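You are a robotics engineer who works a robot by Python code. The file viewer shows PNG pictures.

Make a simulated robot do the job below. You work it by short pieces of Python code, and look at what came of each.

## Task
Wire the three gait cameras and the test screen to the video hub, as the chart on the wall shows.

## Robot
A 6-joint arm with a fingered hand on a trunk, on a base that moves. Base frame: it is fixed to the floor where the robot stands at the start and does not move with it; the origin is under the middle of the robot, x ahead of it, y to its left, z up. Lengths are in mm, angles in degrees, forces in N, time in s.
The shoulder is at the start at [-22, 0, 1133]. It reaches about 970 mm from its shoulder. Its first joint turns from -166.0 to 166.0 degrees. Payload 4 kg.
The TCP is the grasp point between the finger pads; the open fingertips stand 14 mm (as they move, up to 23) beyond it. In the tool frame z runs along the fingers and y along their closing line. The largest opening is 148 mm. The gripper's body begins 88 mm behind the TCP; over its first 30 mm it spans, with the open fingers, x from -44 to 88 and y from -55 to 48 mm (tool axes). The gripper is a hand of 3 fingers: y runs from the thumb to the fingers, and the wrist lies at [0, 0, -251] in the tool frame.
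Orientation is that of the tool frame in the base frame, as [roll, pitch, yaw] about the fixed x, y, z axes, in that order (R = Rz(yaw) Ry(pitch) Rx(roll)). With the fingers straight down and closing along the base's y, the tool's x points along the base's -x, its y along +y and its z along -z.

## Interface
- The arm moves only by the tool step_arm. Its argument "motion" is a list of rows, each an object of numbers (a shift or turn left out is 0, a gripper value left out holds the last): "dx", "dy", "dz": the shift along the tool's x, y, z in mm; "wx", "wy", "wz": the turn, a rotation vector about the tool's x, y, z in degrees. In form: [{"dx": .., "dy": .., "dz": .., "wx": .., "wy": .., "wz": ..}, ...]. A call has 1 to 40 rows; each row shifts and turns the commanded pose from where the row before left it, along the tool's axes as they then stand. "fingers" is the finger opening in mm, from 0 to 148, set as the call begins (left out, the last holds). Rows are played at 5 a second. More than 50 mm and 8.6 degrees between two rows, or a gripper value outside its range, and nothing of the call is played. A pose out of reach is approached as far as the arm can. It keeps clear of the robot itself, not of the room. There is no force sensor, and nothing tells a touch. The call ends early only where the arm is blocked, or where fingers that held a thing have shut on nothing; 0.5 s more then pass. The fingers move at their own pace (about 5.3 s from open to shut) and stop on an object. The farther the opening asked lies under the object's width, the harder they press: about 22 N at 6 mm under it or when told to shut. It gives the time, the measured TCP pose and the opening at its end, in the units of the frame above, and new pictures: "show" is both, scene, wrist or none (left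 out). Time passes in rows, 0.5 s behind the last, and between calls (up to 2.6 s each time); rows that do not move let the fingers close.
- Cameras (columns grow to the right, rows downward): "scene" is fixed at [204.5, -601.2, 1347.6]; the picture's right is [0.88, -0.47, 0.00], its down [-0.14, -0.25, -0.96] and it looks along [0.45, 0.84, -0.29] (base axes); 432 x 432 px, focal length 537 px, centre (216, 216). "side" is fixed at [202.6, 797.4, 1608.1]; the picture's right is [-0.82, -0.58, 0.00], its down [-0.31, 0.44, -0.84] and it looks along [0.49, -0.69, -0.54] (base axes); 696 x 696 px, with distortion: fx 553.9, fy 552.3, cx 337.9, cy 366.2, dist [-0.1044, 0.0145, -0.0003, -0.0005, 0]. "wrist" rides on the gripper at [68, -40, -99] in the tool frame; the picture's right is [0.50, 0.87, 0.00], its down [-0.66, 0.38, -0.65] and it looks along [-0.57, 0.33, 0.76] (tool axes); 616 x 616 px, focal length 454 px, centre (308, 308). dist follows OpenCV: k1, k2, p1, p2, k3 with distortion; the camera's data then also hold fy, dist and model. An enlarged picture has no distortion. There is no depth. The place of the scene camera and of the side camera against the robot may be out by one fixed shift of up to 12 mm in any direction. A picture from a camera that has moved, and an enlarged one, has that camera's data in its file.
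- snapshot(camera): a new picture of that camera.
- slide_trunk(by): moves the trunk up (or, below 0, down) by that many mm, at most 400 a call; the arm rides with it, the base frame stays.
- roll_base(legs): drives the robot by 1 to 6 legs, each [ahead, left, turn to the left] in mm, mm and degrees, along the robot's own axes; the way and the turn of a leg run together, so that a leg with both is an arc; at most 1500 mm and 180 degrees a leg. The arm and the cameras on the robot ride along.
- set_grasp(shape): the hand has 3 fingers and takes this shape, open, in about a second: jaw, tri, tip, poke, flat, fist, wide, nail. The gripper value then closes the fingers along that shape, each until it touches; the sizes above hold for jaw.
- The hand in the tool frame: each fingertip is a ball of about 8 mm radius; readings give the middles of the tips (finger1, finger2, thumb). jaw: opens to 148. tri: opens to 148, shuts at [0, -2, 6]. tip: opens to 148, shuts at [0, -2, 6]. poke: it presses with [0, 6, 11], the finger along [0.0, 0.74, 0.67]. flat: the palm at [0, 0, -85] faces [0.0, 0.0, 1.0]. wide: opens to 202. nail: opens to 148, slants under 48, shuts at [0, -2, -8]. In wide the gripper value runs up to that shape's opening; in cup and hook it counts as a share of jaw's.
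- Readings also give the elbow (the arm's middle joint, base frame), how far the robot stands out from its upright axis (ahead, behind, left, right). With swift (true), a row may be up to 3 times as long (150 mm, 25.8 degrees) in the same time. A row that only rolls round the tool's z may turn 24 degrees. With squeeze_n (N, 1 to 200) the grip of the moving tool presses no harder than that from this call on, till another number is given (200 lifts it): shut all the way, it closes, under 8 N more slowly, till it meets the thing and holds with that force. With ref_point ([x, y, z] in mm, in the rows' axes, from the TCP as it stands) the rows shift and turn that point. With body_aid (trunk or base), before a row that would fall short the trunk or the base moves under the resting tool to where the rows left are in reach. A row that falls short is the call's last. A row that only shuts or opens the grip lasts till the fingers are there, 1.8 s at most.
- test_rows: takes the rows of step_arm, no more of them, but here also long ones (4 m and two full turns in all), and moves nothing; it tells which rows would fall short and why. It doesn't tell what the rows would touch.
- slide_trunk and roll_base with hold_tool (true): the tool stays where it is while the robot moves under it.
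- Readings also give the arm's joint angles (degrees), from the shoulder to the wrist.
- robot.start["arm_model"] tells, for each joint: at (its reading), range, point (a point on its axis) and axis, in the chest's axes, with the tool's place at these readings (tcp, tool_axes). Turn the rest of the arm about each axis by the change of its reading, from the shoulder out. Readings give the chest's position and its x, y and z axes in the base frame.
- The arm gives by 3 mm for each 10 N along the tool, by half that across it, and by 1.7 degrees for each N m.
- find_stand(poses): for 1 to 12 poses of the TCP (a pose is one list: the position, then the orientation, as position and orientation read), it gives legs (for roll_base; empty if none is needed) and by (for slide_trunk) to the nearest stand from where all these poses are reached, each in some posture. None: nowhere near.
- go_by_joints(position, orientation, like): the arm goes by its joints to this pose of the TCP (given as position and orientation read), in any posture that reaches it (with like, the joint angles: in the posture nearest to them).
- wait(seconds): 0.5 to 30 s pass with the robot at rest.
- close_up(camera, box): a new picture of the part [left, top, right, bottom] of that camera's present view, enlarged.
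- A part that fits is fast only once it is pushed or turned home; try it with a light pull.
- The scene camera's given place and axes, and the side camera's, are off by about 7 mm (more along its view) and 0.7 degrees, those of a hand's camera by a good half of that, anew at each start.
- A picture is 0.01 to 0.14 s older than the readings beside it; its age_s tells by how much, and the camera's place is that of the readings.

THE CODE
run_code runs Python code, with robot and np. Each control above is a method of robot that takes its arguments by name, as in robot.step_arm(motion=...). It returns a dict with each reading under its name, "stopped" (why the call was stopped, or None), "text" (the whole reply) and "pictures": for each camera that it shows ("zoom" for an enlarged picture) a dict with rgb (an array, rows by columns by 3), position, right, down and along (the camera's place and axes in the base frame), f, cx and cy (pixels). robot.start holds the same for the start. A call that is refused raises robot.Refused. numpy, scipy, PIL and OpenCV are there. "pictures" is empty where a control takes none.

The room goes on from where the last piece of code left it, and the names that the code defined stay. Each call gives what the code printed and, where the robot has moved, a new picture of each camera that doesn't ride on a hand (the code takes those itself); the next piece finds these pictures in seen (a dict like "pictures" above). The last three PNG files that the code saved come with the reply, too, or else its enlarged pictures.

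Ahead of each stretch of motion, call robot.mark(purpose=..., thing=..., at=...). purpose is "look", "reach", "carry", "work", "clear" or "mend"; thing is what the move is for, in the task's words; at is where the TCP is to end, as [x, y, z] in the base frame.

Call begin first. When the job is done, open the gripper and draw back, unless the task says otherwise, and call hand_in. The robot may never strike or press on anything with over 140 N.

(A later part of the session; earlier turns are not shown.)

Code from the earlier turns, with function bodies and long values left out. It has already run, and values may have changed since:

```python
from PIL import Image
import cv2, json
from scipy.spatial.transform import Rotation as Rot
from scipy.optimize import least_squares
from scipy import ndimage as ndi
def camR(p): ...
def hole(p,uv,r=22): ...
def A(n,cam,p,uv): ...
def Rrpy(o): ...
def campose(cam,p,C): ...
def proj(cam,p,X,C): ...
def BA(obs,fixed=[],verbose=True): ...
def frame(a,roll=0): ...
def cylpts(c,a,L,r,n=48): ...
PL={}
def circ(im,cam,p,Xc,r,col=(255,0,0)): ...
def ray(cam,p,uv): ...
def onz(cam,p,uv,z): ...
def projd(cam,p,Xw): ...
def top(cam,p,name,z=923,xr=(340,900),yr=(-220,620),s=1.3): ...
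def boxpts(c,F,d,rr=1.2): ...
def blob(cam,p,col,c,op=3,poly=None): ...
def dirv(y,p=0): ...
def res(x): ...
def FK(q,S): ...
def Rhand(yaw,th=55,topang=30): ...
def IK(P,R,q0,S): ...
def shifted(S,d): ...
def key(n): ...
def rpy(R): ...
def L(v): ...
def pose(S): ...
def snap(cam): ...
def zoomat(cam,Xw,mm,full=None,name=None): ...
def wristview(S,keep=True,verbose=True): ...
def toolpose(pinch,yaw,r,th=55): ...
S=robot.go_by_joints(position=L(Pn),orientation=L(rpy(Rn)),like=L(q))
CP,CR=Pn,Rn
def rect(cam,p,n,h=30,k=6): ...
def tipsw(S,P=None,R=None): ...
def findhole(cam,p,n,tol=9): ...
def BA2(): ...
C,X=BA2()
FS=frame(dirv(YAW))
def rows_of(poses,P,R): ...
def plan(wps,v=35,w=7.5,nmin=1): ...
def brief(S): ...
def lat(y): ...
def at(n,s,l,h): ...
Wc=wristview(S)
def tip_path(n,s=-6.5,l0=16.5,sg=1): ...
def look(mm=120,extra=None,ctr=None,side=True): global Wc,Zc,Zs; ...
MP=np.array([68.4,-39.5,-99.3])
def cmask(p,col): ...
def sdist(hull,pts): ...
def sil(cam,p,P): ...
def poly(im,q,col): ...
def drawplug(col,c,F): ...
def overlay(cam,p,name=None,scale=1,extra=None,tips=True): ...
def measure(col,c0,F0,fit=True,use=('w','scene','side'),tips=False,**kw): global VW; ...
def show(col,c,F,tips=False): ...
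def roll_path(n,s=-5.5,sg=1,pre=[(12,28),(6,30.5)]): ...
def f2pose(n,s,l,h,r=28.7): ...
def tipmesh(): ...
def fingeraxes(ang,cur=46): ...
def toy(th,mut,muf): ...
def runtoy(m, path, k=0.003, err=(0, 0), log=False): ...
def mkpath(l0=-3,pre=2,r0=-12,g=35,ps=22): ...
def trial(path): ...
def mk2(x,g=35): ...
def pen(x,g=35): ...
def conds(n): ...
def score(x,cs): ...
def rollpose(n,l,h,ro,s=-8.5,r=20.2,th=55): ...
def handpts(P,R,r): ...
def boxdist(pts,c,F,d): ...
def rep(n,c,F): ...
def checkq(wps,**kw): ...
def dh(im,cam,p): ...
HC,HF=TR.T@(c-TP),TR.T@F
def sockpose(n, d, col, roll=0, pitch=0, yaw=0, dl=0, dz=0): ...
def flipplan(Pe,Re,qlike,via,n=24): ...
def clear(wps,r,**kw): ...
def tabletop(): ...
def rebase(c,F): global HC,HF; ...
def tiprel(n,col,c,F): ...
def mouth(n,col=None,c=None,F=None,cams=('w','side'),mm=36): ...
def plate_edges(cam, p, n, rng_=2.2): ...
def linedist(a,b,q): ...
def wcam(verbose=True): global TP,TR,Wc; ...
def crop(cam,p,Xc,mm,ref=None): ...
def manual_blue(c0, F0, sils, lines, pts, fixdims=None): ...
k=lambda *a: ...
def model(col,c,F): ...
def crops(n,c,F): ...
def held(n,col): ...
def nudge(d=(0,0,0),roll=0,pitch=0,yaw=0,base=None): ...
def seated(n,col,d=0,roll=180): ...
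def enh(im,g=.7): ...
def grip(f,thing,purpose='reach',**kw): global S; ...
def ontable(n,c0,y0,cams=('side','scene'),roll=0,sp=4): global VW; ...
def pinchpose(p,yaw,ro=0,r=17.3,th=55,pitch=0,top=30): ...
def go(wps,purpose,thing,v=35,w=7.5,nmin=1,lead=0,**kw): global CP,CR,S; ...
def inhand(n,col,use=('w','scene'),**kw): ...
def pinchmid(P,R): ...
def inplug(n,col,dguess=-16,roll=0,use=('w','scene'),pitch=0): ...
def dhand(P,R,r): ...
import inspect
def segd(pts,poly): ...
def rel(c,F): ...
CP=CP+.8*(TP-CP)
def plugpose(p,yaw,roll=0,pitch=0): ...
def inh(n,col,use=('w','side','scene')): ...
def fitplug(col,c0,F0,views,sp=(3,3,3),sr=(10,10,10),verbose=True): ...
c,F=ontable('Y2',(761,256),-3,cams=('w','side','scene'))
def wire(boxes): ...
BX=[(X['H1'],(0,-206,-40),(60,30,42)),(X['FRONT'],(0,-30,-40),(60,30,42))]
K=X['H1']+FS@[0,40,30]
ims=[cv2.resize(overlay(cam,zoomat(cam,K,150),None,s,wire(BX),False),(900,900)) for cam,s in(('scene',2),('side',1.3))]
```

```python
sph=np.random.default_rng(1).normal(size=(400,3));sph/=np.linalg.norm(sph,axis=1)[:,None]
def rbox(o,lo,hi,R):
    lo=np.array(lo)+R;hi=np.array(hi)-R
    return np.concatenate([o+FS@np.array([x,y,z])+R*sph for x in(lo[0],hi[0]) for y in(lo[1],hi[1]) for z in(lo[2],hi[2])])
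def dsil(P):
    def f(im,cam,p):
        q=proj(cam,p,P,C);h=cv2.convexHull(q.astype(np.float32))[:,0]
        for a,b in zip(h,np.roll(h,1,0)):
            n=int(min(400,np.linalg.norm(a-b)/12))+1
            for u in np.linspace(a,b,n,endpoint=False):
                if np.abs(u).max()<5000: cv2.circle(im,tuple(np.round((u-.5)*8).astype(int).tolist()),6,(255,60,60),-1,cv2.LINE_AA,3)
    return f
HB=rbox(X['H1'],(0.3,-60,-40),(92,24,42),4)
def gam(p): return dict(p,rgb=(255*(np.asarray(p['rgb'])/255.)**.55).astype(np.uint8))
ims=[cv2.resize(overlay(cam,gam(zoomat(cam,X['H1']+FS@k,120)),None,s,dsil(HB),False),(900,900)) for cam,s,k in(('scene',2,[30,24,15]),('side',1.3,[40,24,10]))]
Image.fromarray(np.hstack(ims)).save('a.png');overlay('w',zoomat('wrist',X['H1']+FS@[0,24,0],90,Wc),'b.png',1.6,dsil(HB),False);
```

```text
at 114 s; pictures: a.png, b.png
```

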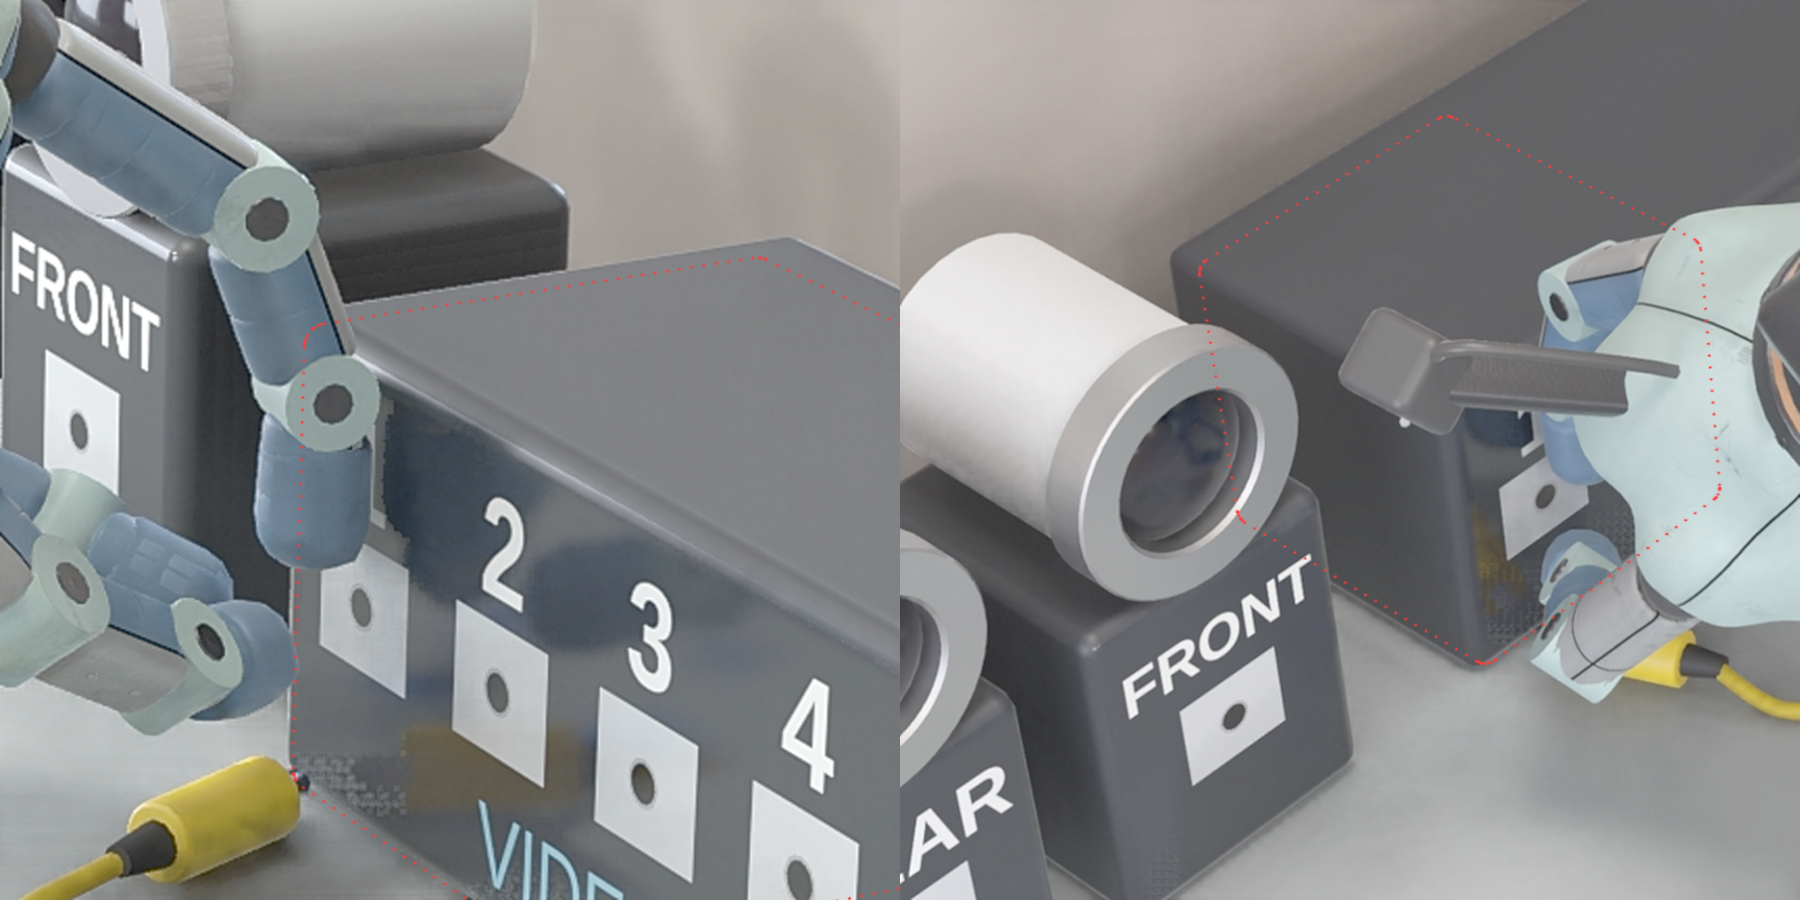

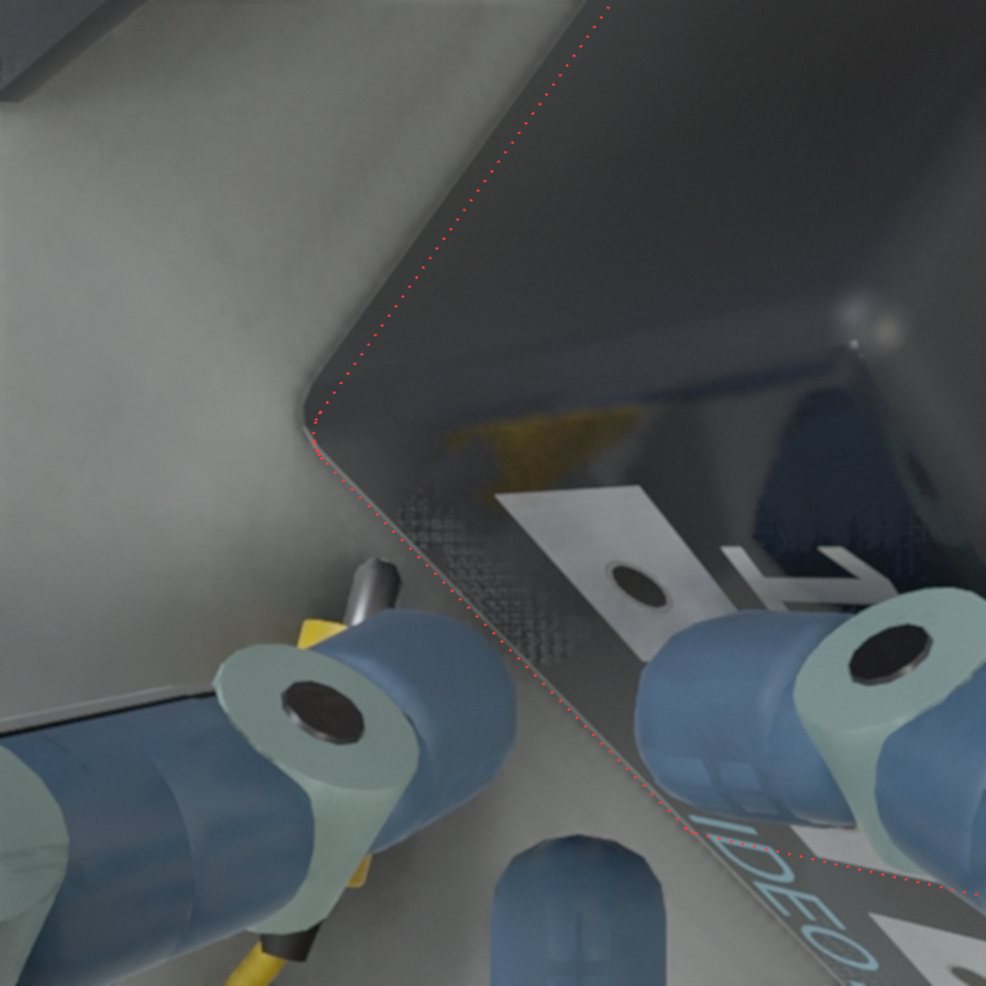

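```python
HB=rbox(X['H1'],(0.3,-60,-40),(100,26.5,43.5),4.5)
ims=[cv2.resize(overlay(cam,gam(zoomat(cam,X['H1']+FS@k,120)),None,s,dsil(HB),False),(900,900)) for cam,s,k in(('scene',2,[30,24,15]),('side',1.3,[40,24,10]))]
Image.fromarray(np.hstack(ims)).save('a.png')
EK=X['H1']+FS@[0,26.5,43.5];FE=FS@Rrpy([-45,0,0])   # edge frame: x along edge, z = bisector
def edgepose(u,th=66,s=10,l=0,yaw=0):
    # pinch line u mm over the sharp edge along its bisector
    R=FE@Rhand(yaw,th,30);e=np.array([np.cos(np.pi/6),.5,0])
    return EK+FE@[s,l,u]-R@(-e*8+[0,0,5.3]),R
yw=PL['Y2'][1]
wp1=[pinchpose(at('Y2',-12,0,30),yw-6,r=16.5,th=52),pinchpose(at('Y2',-9,0,19),yw,r=16.5,th=52),pinchpose(at('Y2',-9,0,9),yw,r=16.5,th=52)]
checkq(wp1,v=8,w=5);clear(wp1,19,v=8)
wp2=[pinchpose(at('Y2',-9,0,9),yw,r=16.5,th=52),pinchpose(at('Y2',-11,0,30),yw,r=16.5,th=52),pinchpose((755,280,1010),4,ro=-30,r=16.5,th=58),edgepose(24,64,-8),edgepose(17,66)]
checkq(wp2,v=20)
print(robot.test_rows(motion=plan(wp2,v=20)[1])['text'])
hubc=X['H1']+FS@[50,-90,1.75]
print([round(boxdist(handpts(P,R,16),hubc,FS,(100,233,83.5)),1) for P,R in plan(wp2,v=20)[0]])
P,R=edgepose(2);hp=handpts(P,R,16)
print((hp[[7,15,23,31,39,47,55,63,71]]-EK)@FS,(P+R@MP-EK)@FS,(P+R@[0,0,-110]-EK)@FS,(X['FRONT']-EK)@FS)
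print(robot.start['arm_model'])
```

```text
n 10 q end [ -0.  41.  96. -45. -21.  91.] min [-11.  37.  90. -46. -21. -16.] max [ -0.  41.  98.  91. -13.  93.] min|J6| 13.0
min finger height, finger-panel, cam height, cam-panel, wrist height [  8.01  11.13 111.45  61.85 173.73]
n 20 q end [-20.  46.  86.  58. -47. -25.] min [-21.  34.  86. -49. -48. -27.] max [ -0.  46. 100.  90. -11.  95.] min|J6| 11.0
every row is in reach
fingertips at the last pose, as now bent (base frame): [[810.0, 307.0, 1031.0], [800.0, 284.0, 1025.0], [801.0, 303.0, 1005.0]]
[np.float64(12.2), np.float64(12.9), np.float64(14.3), np.float64(16.0), np.float64(17.7), np.float64(19.3), np.float64(20.8), np.float64(22.3), np.float64(22.8), np.float64(22.8), np.float64(22.9), np.float64(23.4), np.float64(26.8), np.float64(31.2), np.float64(34.9), np.float64(31.8), np.float64(29.4), np.float64(26.5), np.float64(23.1), np.float64(21.7)]
[[ -9.72  49.35  49.35]
 [ 13.24  30.68  30.68]
 [ 20.4   16.72  16.72]
 [-37.73 -23.25  32.98]
 [ -5.74 -18.54  19.58]
 [ 10.64  -8.59  11.01]
 [-37.73  32.98 -23.25]
 [ -5.74  19.58 -18.54]
 [ 10.64  11.01  -8.59]] [-66.24 110.54  13.8 ] [-92.08  39.74  39.74] [ -0.1   70.42 -43.46]
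{'at': [21.43, -9.58, 0.0, 95.77, 2.62, 87.14, -111.41], 'range': [[-164.0, 164.0], [-84.0, 118.0], [0.0, 0.0], [2.0, 147.0], [-164.0, 164.0], [-115.0, 115.0], [-172.0, 172.0]], 'point': [[30.0, 0.0, -167.5], [30.0, 0.0, 0.0], [12.6, 6.8, 110.8], [6.9, 9.1, 375.5], [107.3, -30.3, 420.8], [325.5, -116.0, 436.4], [334.3, -116.0, 366.9]], 'axis': [[0.0, 0.0, -1.0], [0.3654, 0.9309, 0.0], [0.0, 0.0, 0.0], [0.3654, 0.9309, 0.0], [0.9288, -0.3646, 0.0664], [0.3622, 0.931, 0.0455], [0.1248, 0.0, -0.9922]], 'slides': [False, False, False, False, False, False, False], 'tcp': [356.8, -116.0, 187.7], 'tool_axes': [[-0.9922, 0.0, -0.1248], [0.0, 1.0, 0.0], [0.1248, 0.0, -0.9922]]}
at 114 s; pictures: scene, side, a.png
```

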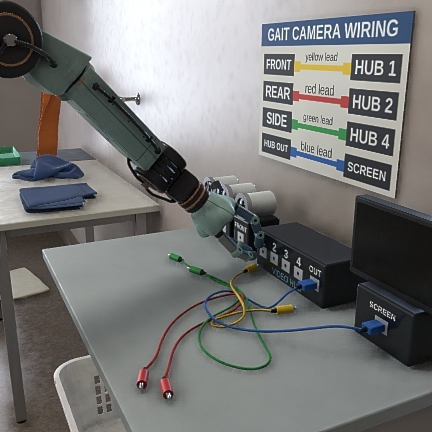

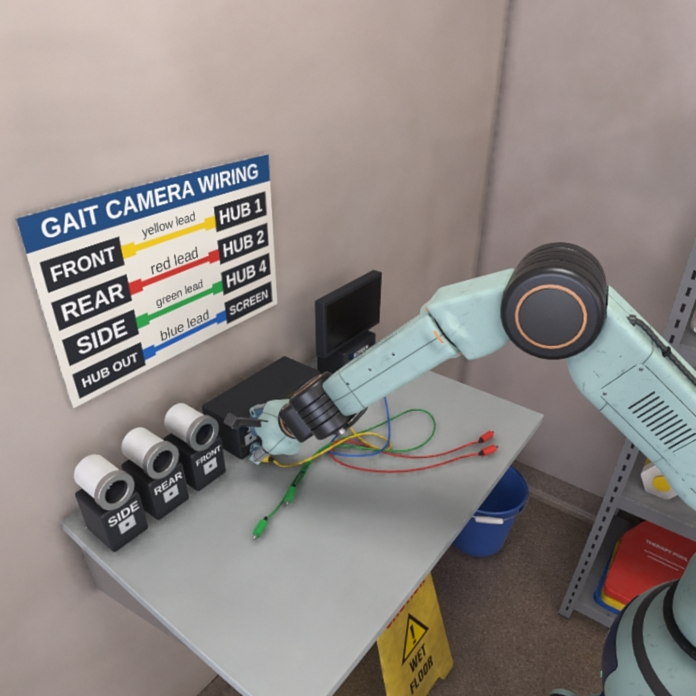

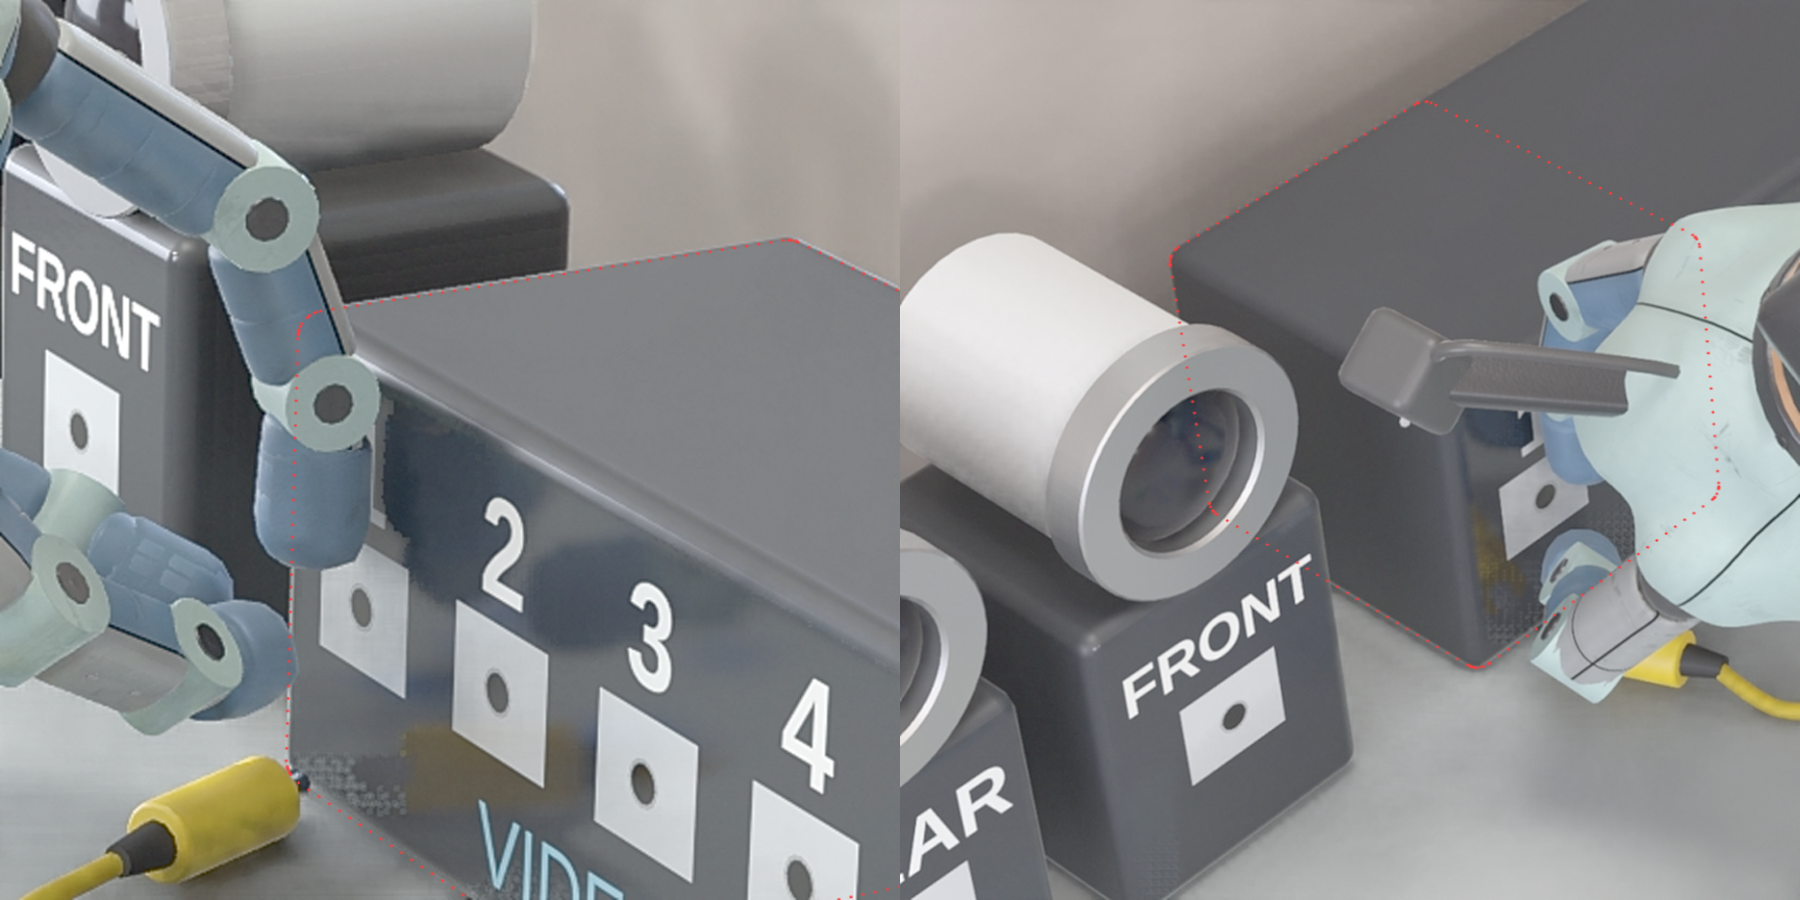

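```python
E30=np.array([np.cos(np.pi/6),.5,0])
def edgepose(up,gap=0,th=66,s=5,l=1,yaw=-6,ro=-32):
    # plug axis 'gap' over its rest on the edge; pinch line 'up' over the plug axis
    Fh=FS@Rrpy([ro,0,yaw]);R=Fh@Rhand(0,th,30)
    return EK+FS@[s,l,7+gap]+up*Fh[:,2]-R@(-E30*8+[0,0,5.3]),R
def lensd(P,R,r=16):
    v=(handpts(P,R,r)-EK)@FS;rad=np.hypot(v[:,1]-70.4,v[:,2]-28)-29.5
    return np.hypot(np.maximum(rad,0),np.maximum(-v[:,0],0)).min().round(1)
print([lensd(*edgepose(*a)) for a in((3,8),(3,0),(-6,0))])
CP=CP+.8*(TP-CP)
wp1=[pinchpose(at('Y2',-12,0,32),yw-8,r=16.5,th=52),pinchpose(at('Y2',-9,0,21),yw,r=16.5,th=52)]
go(wp1,'mend','yellow lead plug',v=10,w=4,fingers=21.5)
wcam();c,F=ontable('Y2',PL['Y2'][0],PL['Y2'][1],cams=('w','side','scene'));rel(c,F)
```

```text
[np.float64(22.5), np.float64(17.8), np.float64(17.7)]
t 116.1 stop None pos [752.9 253.  952.4] err [ 0.26 -1.19  1.2 ] [-0.   -0.15 -0.26] gap 21.3 tips [[16.4, 9.2, 6.1], [-15.8, 9.3, 6.2], [-0.3, -18.4, 6.7]] q [-0.3, 40.1, 0.0, 95.9, -47.0, -19.8, 93.7]
holes ['H2', 'H3', 'H4'] edges [('H1', 11), ('H2', 36), ('H3', 31), ('H4', 27), ('OUT', 8)] d [-0.59 -0.41 -0.48 -0.01 -0.01 -0.01] maxres 2.4 true-cmd [ 1.7  -0.73  0.76] [-0.02 -0.23 -0.29]
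plug [761.18 256.91 927.01] roll,pitch(down+),yaw [-0.   -0.01 18.39] [('w', 169, 84), ('side', 133, 83), ('scene', 34, 18)]
tips on plug [array([ 8.8, -0.8, 36.1]), array([ -8.2, -17.1,  14. ]), array([-8.1, 14.6, 13.3])] h [43.1, 21.0, 20.3] r [18.8 18.3 18.4]
at 116 s; pictures: scene, side, m.png
```

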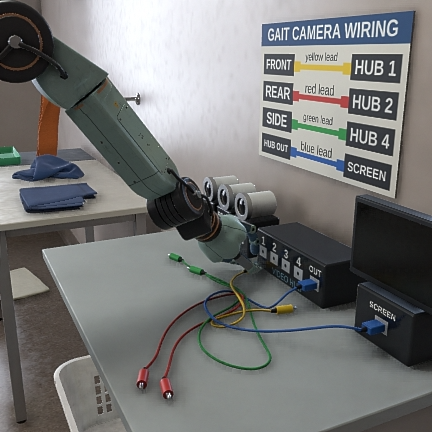

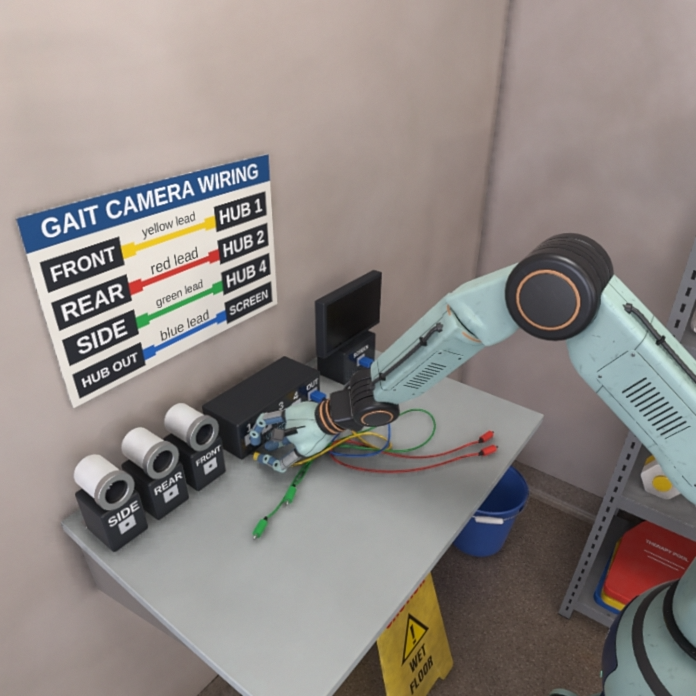

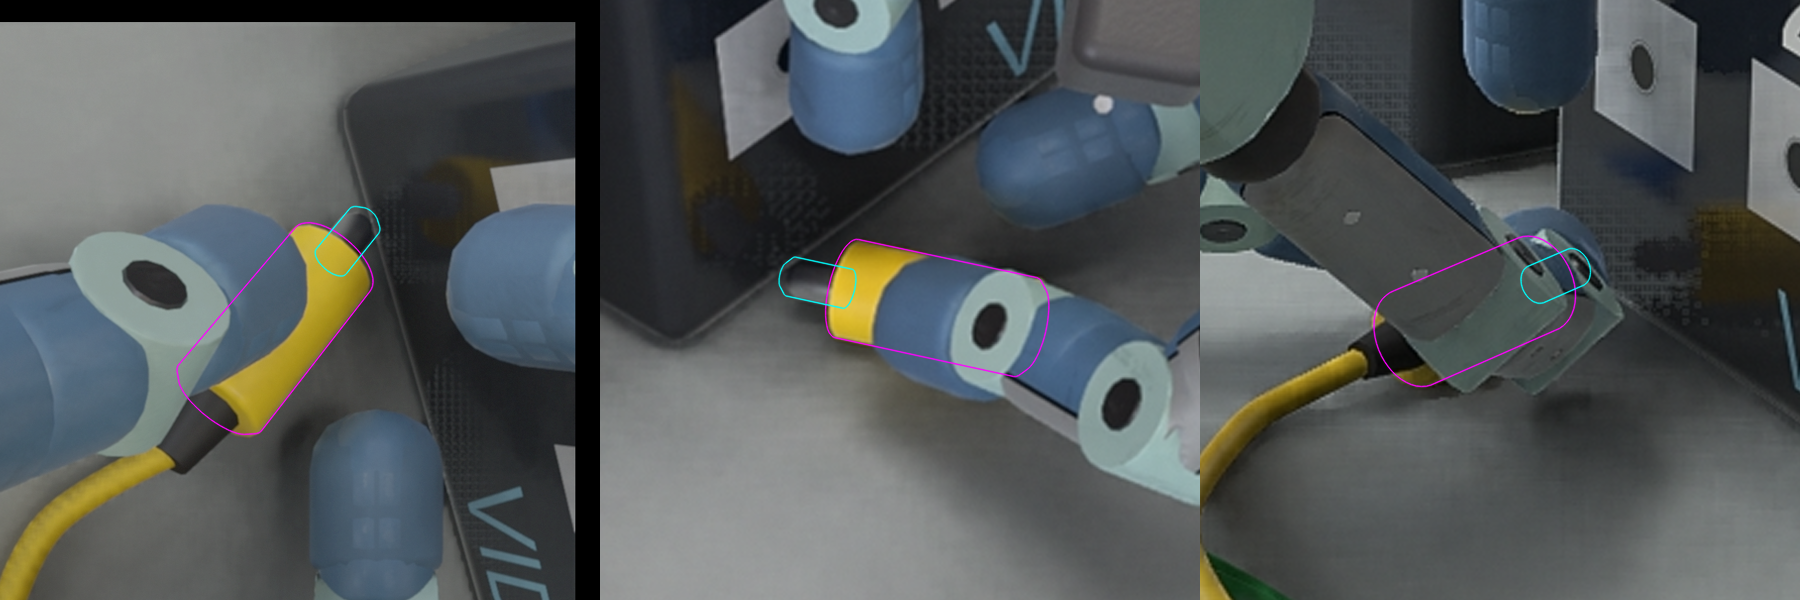

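```python
CP=CP+.9*(TP-CP);yw=PL['Y2'][1]
go([pinchpose(at('Y2',-8,0,8.8),yw,r=16.5,th=52)],'mend','yellow lead plug',v=7)
grip(13.5,'yellow lead plug',squeeze_n=4.5)
c,F=measure('Y',PL['Y2'][0],frame(dirv(PL['Y2'][1]),0),use=('w','side'),sp=(2,2,1),sr=(.3,5,5),tips=True);rel(c,F)
wp2=[pinchpose(at('Y2',-11,0,30),yw,r=16.5,th=52),pinchpose((757,275,1003),4,ro=-22,r=16.5,th=59),edgepose(3,12,64,-10),edgepose(3,7)]
checkq(wp2,v=20);print([round(boxdist(handpts(P,R,16),hubc,FS,(100,233,83.5)),1) for P,R in plan(wp2,v=20)[0]])
rebase(c,F);print([round(boxdist(model('Y',P+R@HC+9*(R@HF)[:,0],R@HF),hubc,FS,(100,233,83.5)),1) for P,R in plan(wp2,v=20)[0]])
```

```text
t 116.8 stop None pos [753.9 255.6 939.8] err [-0.02  1.1   0.8 ] [ 0.08 -0.2   0.23] gap 21.3 tips [[16.4, 9.2, 6.1], [-15.8, 9.3, 6.2], [-0.5, -17.5, 6.3]] q [-0.5, 41.4, 0.0, 95.9, -44.0, -20.7, 90.7]
t 117.8 stop None pos [753.9 255.6 939.3] err [-0.02  1.1   0.3 ] [-0.13 -0.17  0.06] gap 18.4 tips [[9.9, 6.0, 3.6], [-13.3, 7.9, 5.1], [-0.2, -15.1, 5.3]] q [-0.5, 41.4, 0.0, 95.9, -44.0, -20.6, 90.7]
holes ['H2', 'H3', 'H4'] edges [('H1', 12), ('H2', 22), ('H3', 22), ('H4', 21)] d [ 0.34  0.65  0.18 -0.11  0.04  0.07] maxres 1.1 true-cmd [-0.32  0.91  0.04] [-0.06 -0.21  0.11]
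plug [761.6  257.44 927.17] roll,pitch(down+),yaw [ 0.04  3.72 19.67] [('w', 192, 91), ('side', 244, 129)]
tips on plug [array([ 0.5,  0.4, 18.9]), array([ -9.3, -12.7,   2.2]), array([-8.6, 13.7,  1.9])] h [26.0, 10.0, 9.7] r [11.6 15.5 15.1]
n 11 q end [-19.  44.  86.  65. -44. -17.] min [-20.  35.  86. -46. -44. -19.] max [ -0.  44. 100.  68. -16.  93.] min|J6| 16.0
[np.float64(20.2), np.float64(21.9), np.float64(22.4), np.float64(22.2), np.float64(21.6), np.float64(24.2), np.float64(30.0), np.float64(24.9), np.float64(20.8), np.float64(17.8), np.float64(16.7)]
[np.float64(2.1), np.float64(3.8), np.float64(4.2), np.float64(3.1), np.float64(1.5), np.float64(0.0), np.float64(0.0), np.float64(11.2), np.float64(13.9), np.float64(10.6), np.float64(8.9)]
at 118 s; pictures: scene, side, m.png
```

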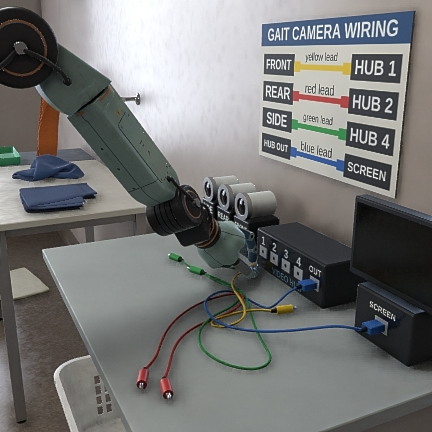

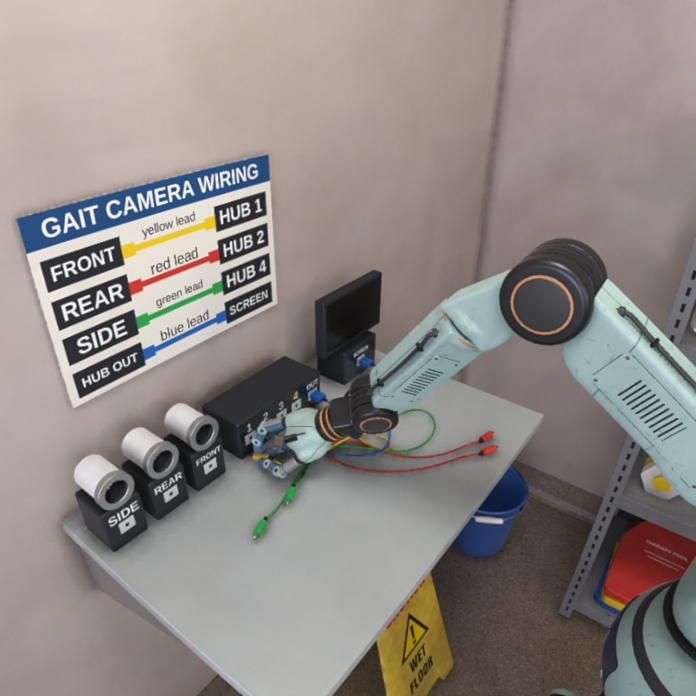

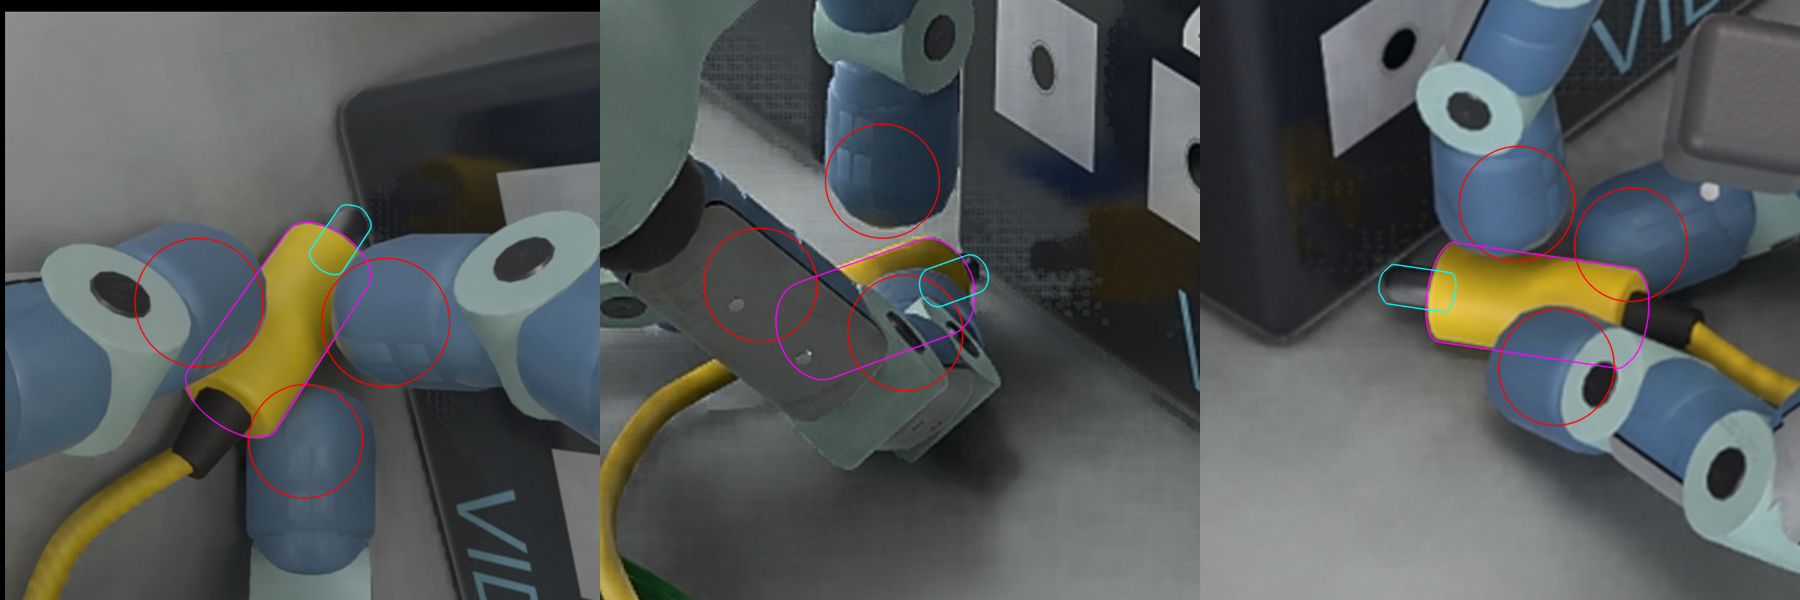

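```python
wp2=[pinchpose(at('Y2',-14,0,30),yw,r=16.5,th=52),pinchpose((750,272,1008),4,ro=-22,r=16.5,th=59),edgepose(3,12,64,-10),edgepose(3,6)]
dd=[round(boxdist(model('Y',P+R@HC+9*(R@HF)[:,0],R@HF),hubc,FS,(100,233,83.5)),1) for P,R in plan(wp2,v=20)[0]];print(dd);assert min(dd)>1.5
go(wp2,'carry','yellow lead plug',v=20,w=6)
def onedge(col,use=('w','side','scene'),c0=None,F0=None):
    c,F=measure(col,CP+CR@HC if c0 is None else c0,CR@HF if F0 is None else F0,use=use,sp=(3,3,3),sr=(.3,12,12),tips=True);rel(c,F)
    m=pinchmid(TP,TR);a=c+F[:,0]*((m-c)@F[:,0])
    print('axis at pinch vs edge',(a-EK)@FS,'angles',np.array(rpy(FS.T@F)),'tips vs edge',[np.round((t-EK)@FS,1) for t in tipsw(S,TP,TR)],'theta',90-np.degrees(np.arctan2(F[:,0]@TR@E30,F[:,0]@TR[:,2])).round(1));return c,F,a
c,F,a=onedge('Y')
```

```text
[np.float64(2.7), np.float64(6.0), np.float64(7.0), np.float64(6.5), np.float64(5.9), np.float64(5.4), np.float64(4.7), np.float64(12.5), np.float64(13.8), np.float64(9.8), np.float64(7.9)]
t 120.7 stop None pos [ 792.7  287.7 1026.1] err [-0.16 -1.15 -0.87] [ 0.05 -0.01 -0.35] gap 15.2 tips [[8.9, 4.6, 3.7], [-11.8, 7.5, 4.7], [0.1, -14.4, 5.6]] q [-19.1, 44.2, 0.0, 86.0, 64.7, -44.2, -16.9]
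holes ['H2', 'H4'] edges [('H2', 17), ('H3', 15), ('H4', 6)] d [ 0.43 -0.93  0.53 -0.02  0.08  0.1 ] maxres 1.6 true-cmd [-0.04 -0.78 -0.51] [-0.04 -0.04 -0.21]
plug [ 803.11  280.62 1018.97] roll,pitch(down+),yaw [-32.74 -10.52  -1.26] [('w', 177, 73), ('scene', 218, 98)]
tips on plug [array([ 0.1,  1.4, 17.5]), array([ -9.2, -11.3,   3.7]), array([-8.5, 13.6,  2.6])] h [112.7, 106.4, 92.4] r [10.  14.  14.4]
axis at pinch vs edge [ 6.01 -0.22 13.96] angles [-32.74 -10.52   1.31] tips vs edge [array([12. , 10.6, 29.3]), array([ 4.2, -7.8, 23. ]), array([ 7. , 12.6,  9. ])] theta 53.2
at 121 s; pictures: scene, side, m.png
```

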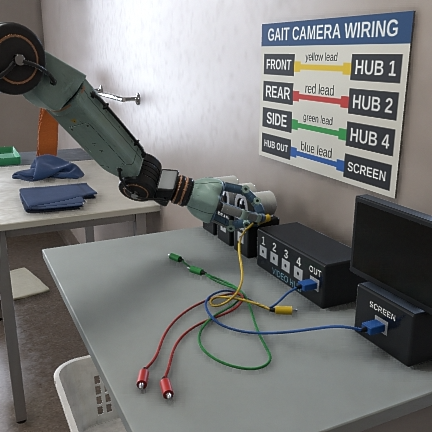

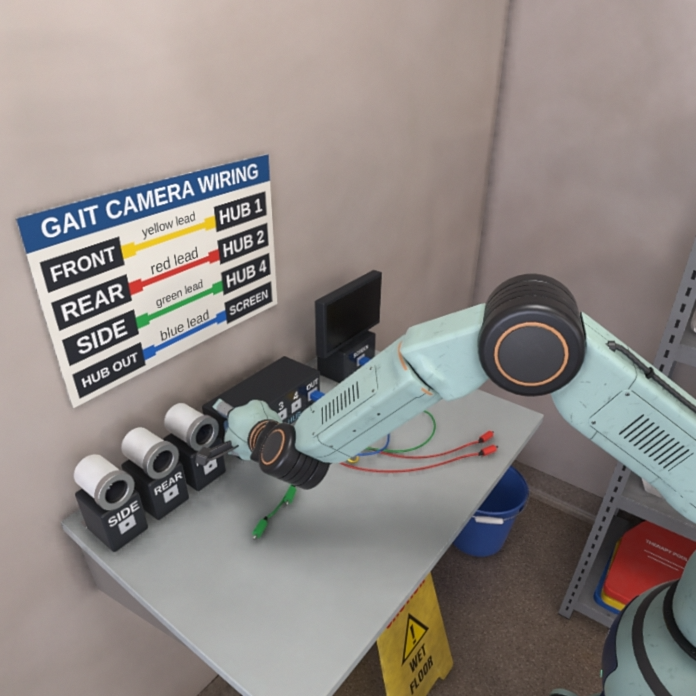

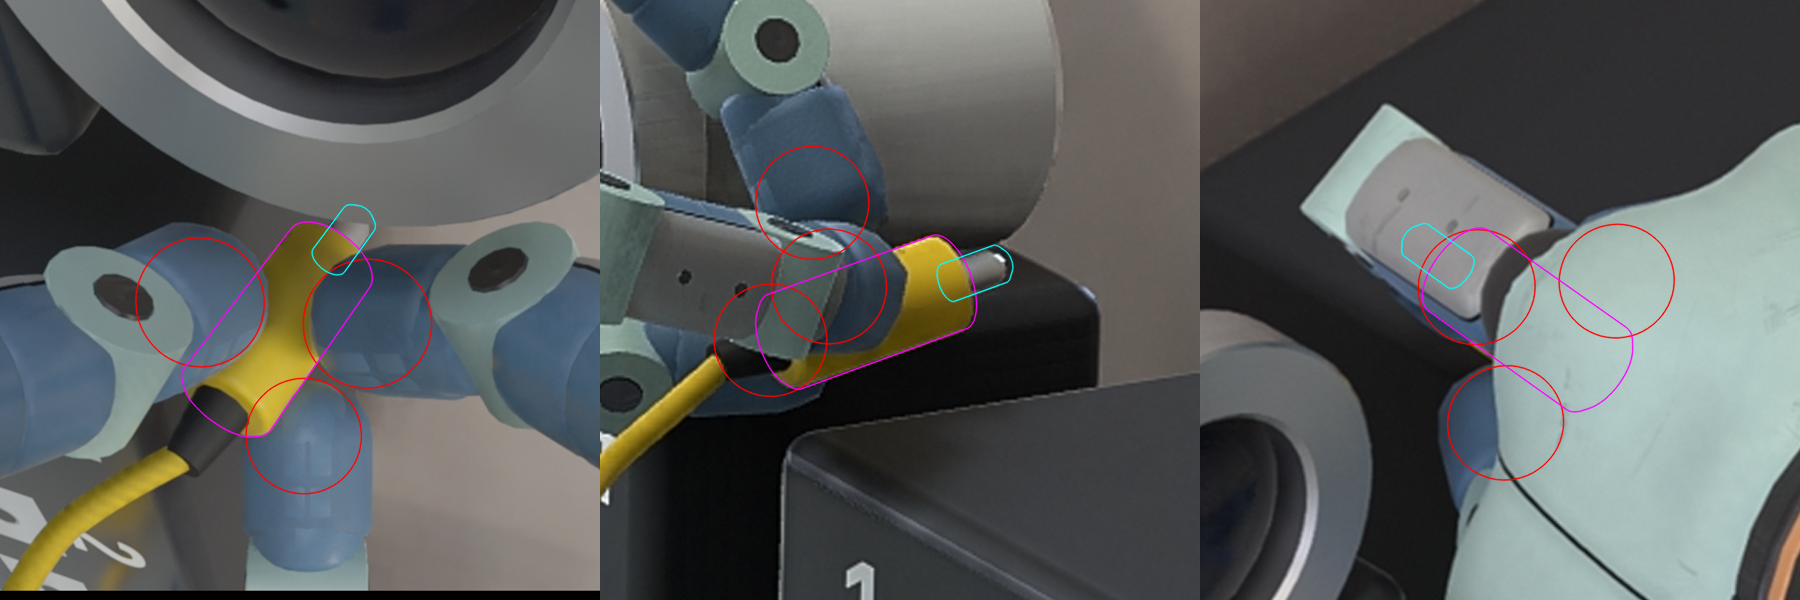

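```python
rebase(c,F);UH=(FS@Rrpy([-32,0,-6]))[:,2]
go([(CP+FS@[0,1,-7.5],CR)],'carry','yellow lead plug',v=4)
go([(CP-8*UH,CR)],'reach','yellow lead plug',v=4,fingers=17.5)
F0=FS@Rrpy([-32,0,-4]);c,F,a=onedge('Y',c0=EK+FS@[6,.8,7]+9*F0[:,0],F0=F0)
```

```text
t 121.5 stop None pos [ 792.3  290.7 1020.9] err [-0.6   0.86  1.43] [ 0.05 -0.01 -0.35] gap 14.8 tips [[8.9, 4.6, 3.7], [-12.5, 8.7, 5.2], [0.1, -14.4, 5.6]] q [-19.3, 45.0, 0.0, 85.9, 64.2, -44.6, -16.1]
t 122.5 stop None pos [ 791.5  286.4 1012.7] err [-0.77  0.75  0.02] [ 0.05 -0.01 -0.25] gap 17.1 tips [[9.8, 6.0, 4.0], [-13.3, 10.4, 5.5], [0.3, -15.5, 5.0]] q [-18.9, 45.4, 0.0, 86.2, 63.1, -44.7, -15.0]
holes ['H2', 'H4'] edges [('H1', 3), ('H2', 34), ('H3', 23)] d [ 0.64  0.4  -0.02 -0.13  0.07 -0.01] maxres 1.2 true-cmd [-0.09  0.51  0.56] [-0.12 -0.1  -0.2 ]
plug [ 803.11  280.31 1011.04] roll,pitch(down+),yaw [-32.03  -0.9   -2.3 ] [('w', 204, 107), ('scene', 122, 83)]
tips on plug [array([-2.2,  2.3, 13.1]), array([-10.6, -12.5,  -3.2]), array([-9. , 16.7, -4.2])] h [100.9, 94.8, 78.5] r [11.5 16.9 15.5]
axis at pinch vs edge [ 4.9  -0.38  7.49] angles [-32.03  -0.9    0.27] tips vs edge [array([12.3,  8.6, 17.5]), array([  4.1, -12.7,  11.4]), array([ 5.8, 11.6, -4.9])] theta 61.9
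at 122 s; pictures: scene, side, m.png
```

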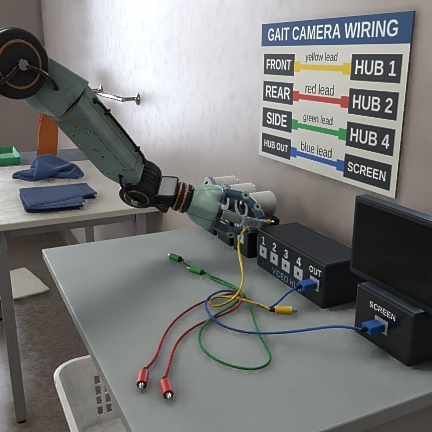

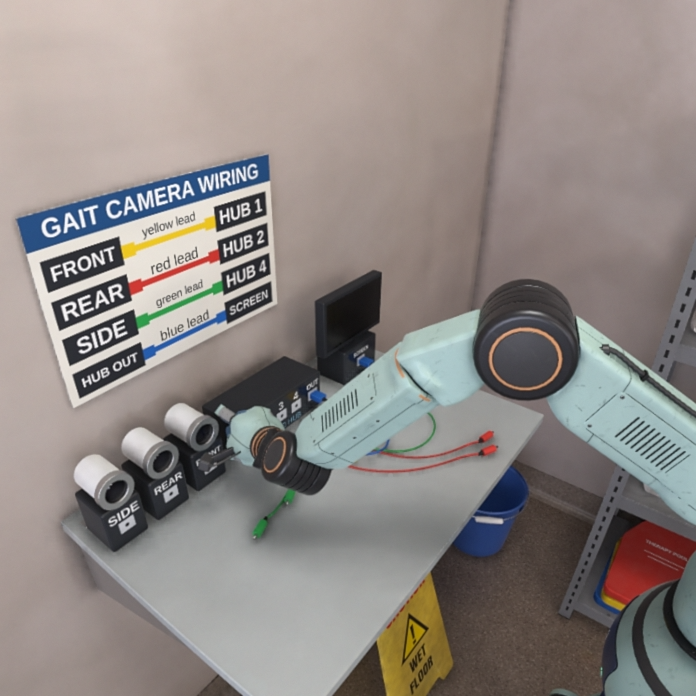

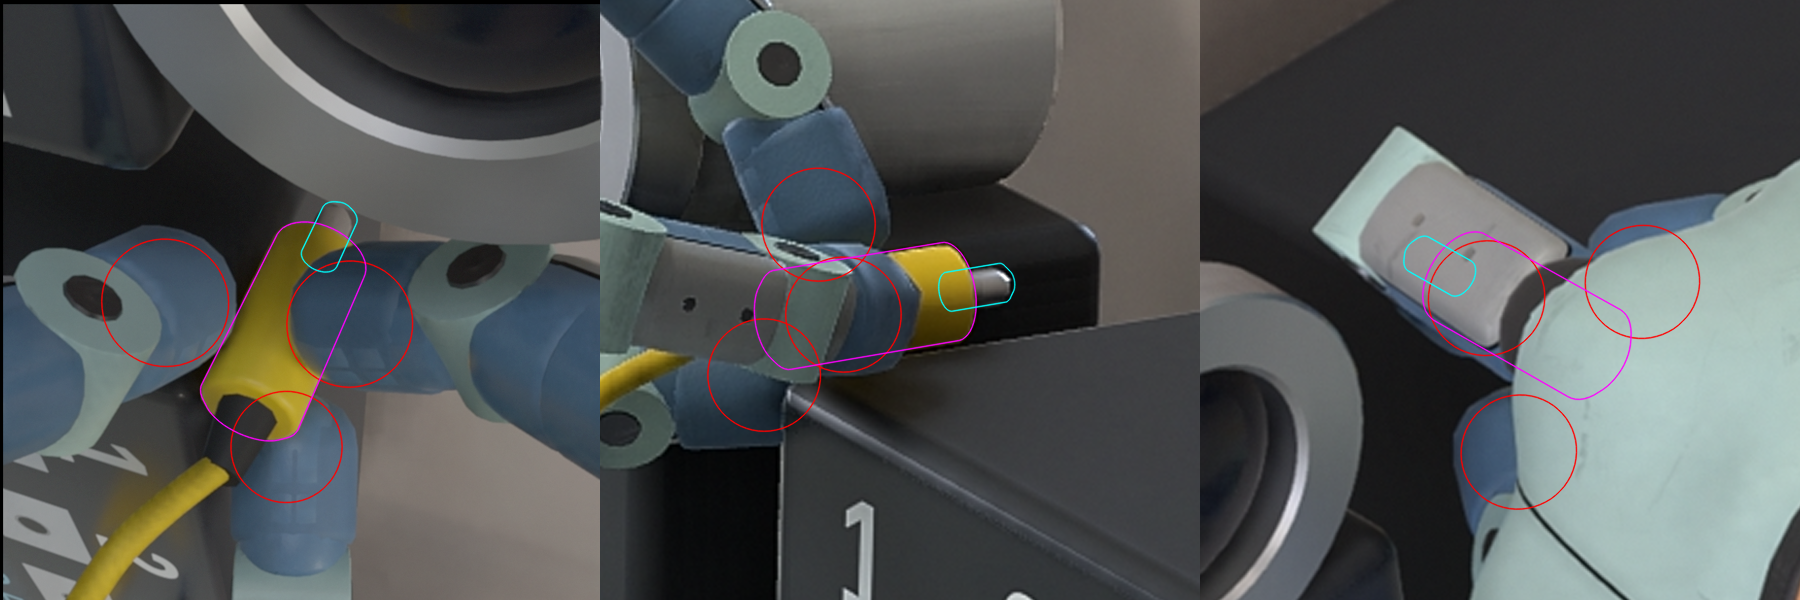

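```python
LH=(FS@Rrpy([-32,0,-6]))[:,1]
go([(CP-1.5*UH-1.5*LH,CR)],'reach','yellow lead plug',v=4)
grip(6,'yellow lead plug',squeeze_n=22)
c,F,a=onedge('Y',c0=c,F0=F)
```

```text
t 123.2 stop None pos [ 791.   283.1 1012.1] err [-0.96 -0.51 -0.1 ] [ 0.01 -0.08 -0.19] gap 17.6 tips [[11.1, 6.7, 4.0], [-14.4, 9.1, 5.3], [0.3, -15.5, 5.0]] q [-18.7, 45.4, 0.0, 86.5, 62.6, -44.7, -14.4]
t 124.1 stop None pos [ 791.5  283.1 1011.9] err [-0.46 -0.51 -0.3 ] [-0.   -0.29 -0.17] gap 16.5 tips [[11.1, 6.1, 4.3], [-11.8, 6.8, 3.7], [0.3, -10.9, 3.7]] q [-18.7, 45.4, 0.0, 86.4, 62.4, -44.7, -14.3]
holes ['H2', 'H4'] edges [('H2', 29), ('H3', 23)] d [ 0.23  0.37  0.82 -0.04  0.07  0.09] maxres 1.5 true-cmd [ 0.31  0.41 -0.02] [-0.08 -0.28 -0.17]
plug [ 803.07  279.81 1011.52] roll,pitch(down+),yaw [-32.07   1.44  -9.85] [('w', 201, 70), ('scene', 196, 124)]
tips on plug [array([-2.6,  2. , 11.7]), array([-10.5, -10. ,  -6.2]), array([-9.9, 11.3, -4.6])] h [100.4, 91.9, 81.8] r [12.7 13.6 10.9]
axis at pinch vs edge [4.62 0.46 8.38] angles [-32.07   1.44  -7.28] tips vs edge [array([13.3,  7.3, 17. ]), array([  2.8, -11.2,   8.5]), array([ 5.6,  7.5, -1.6])] theta 68.0
at 124 s; pictures: scene, side, m.png
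```

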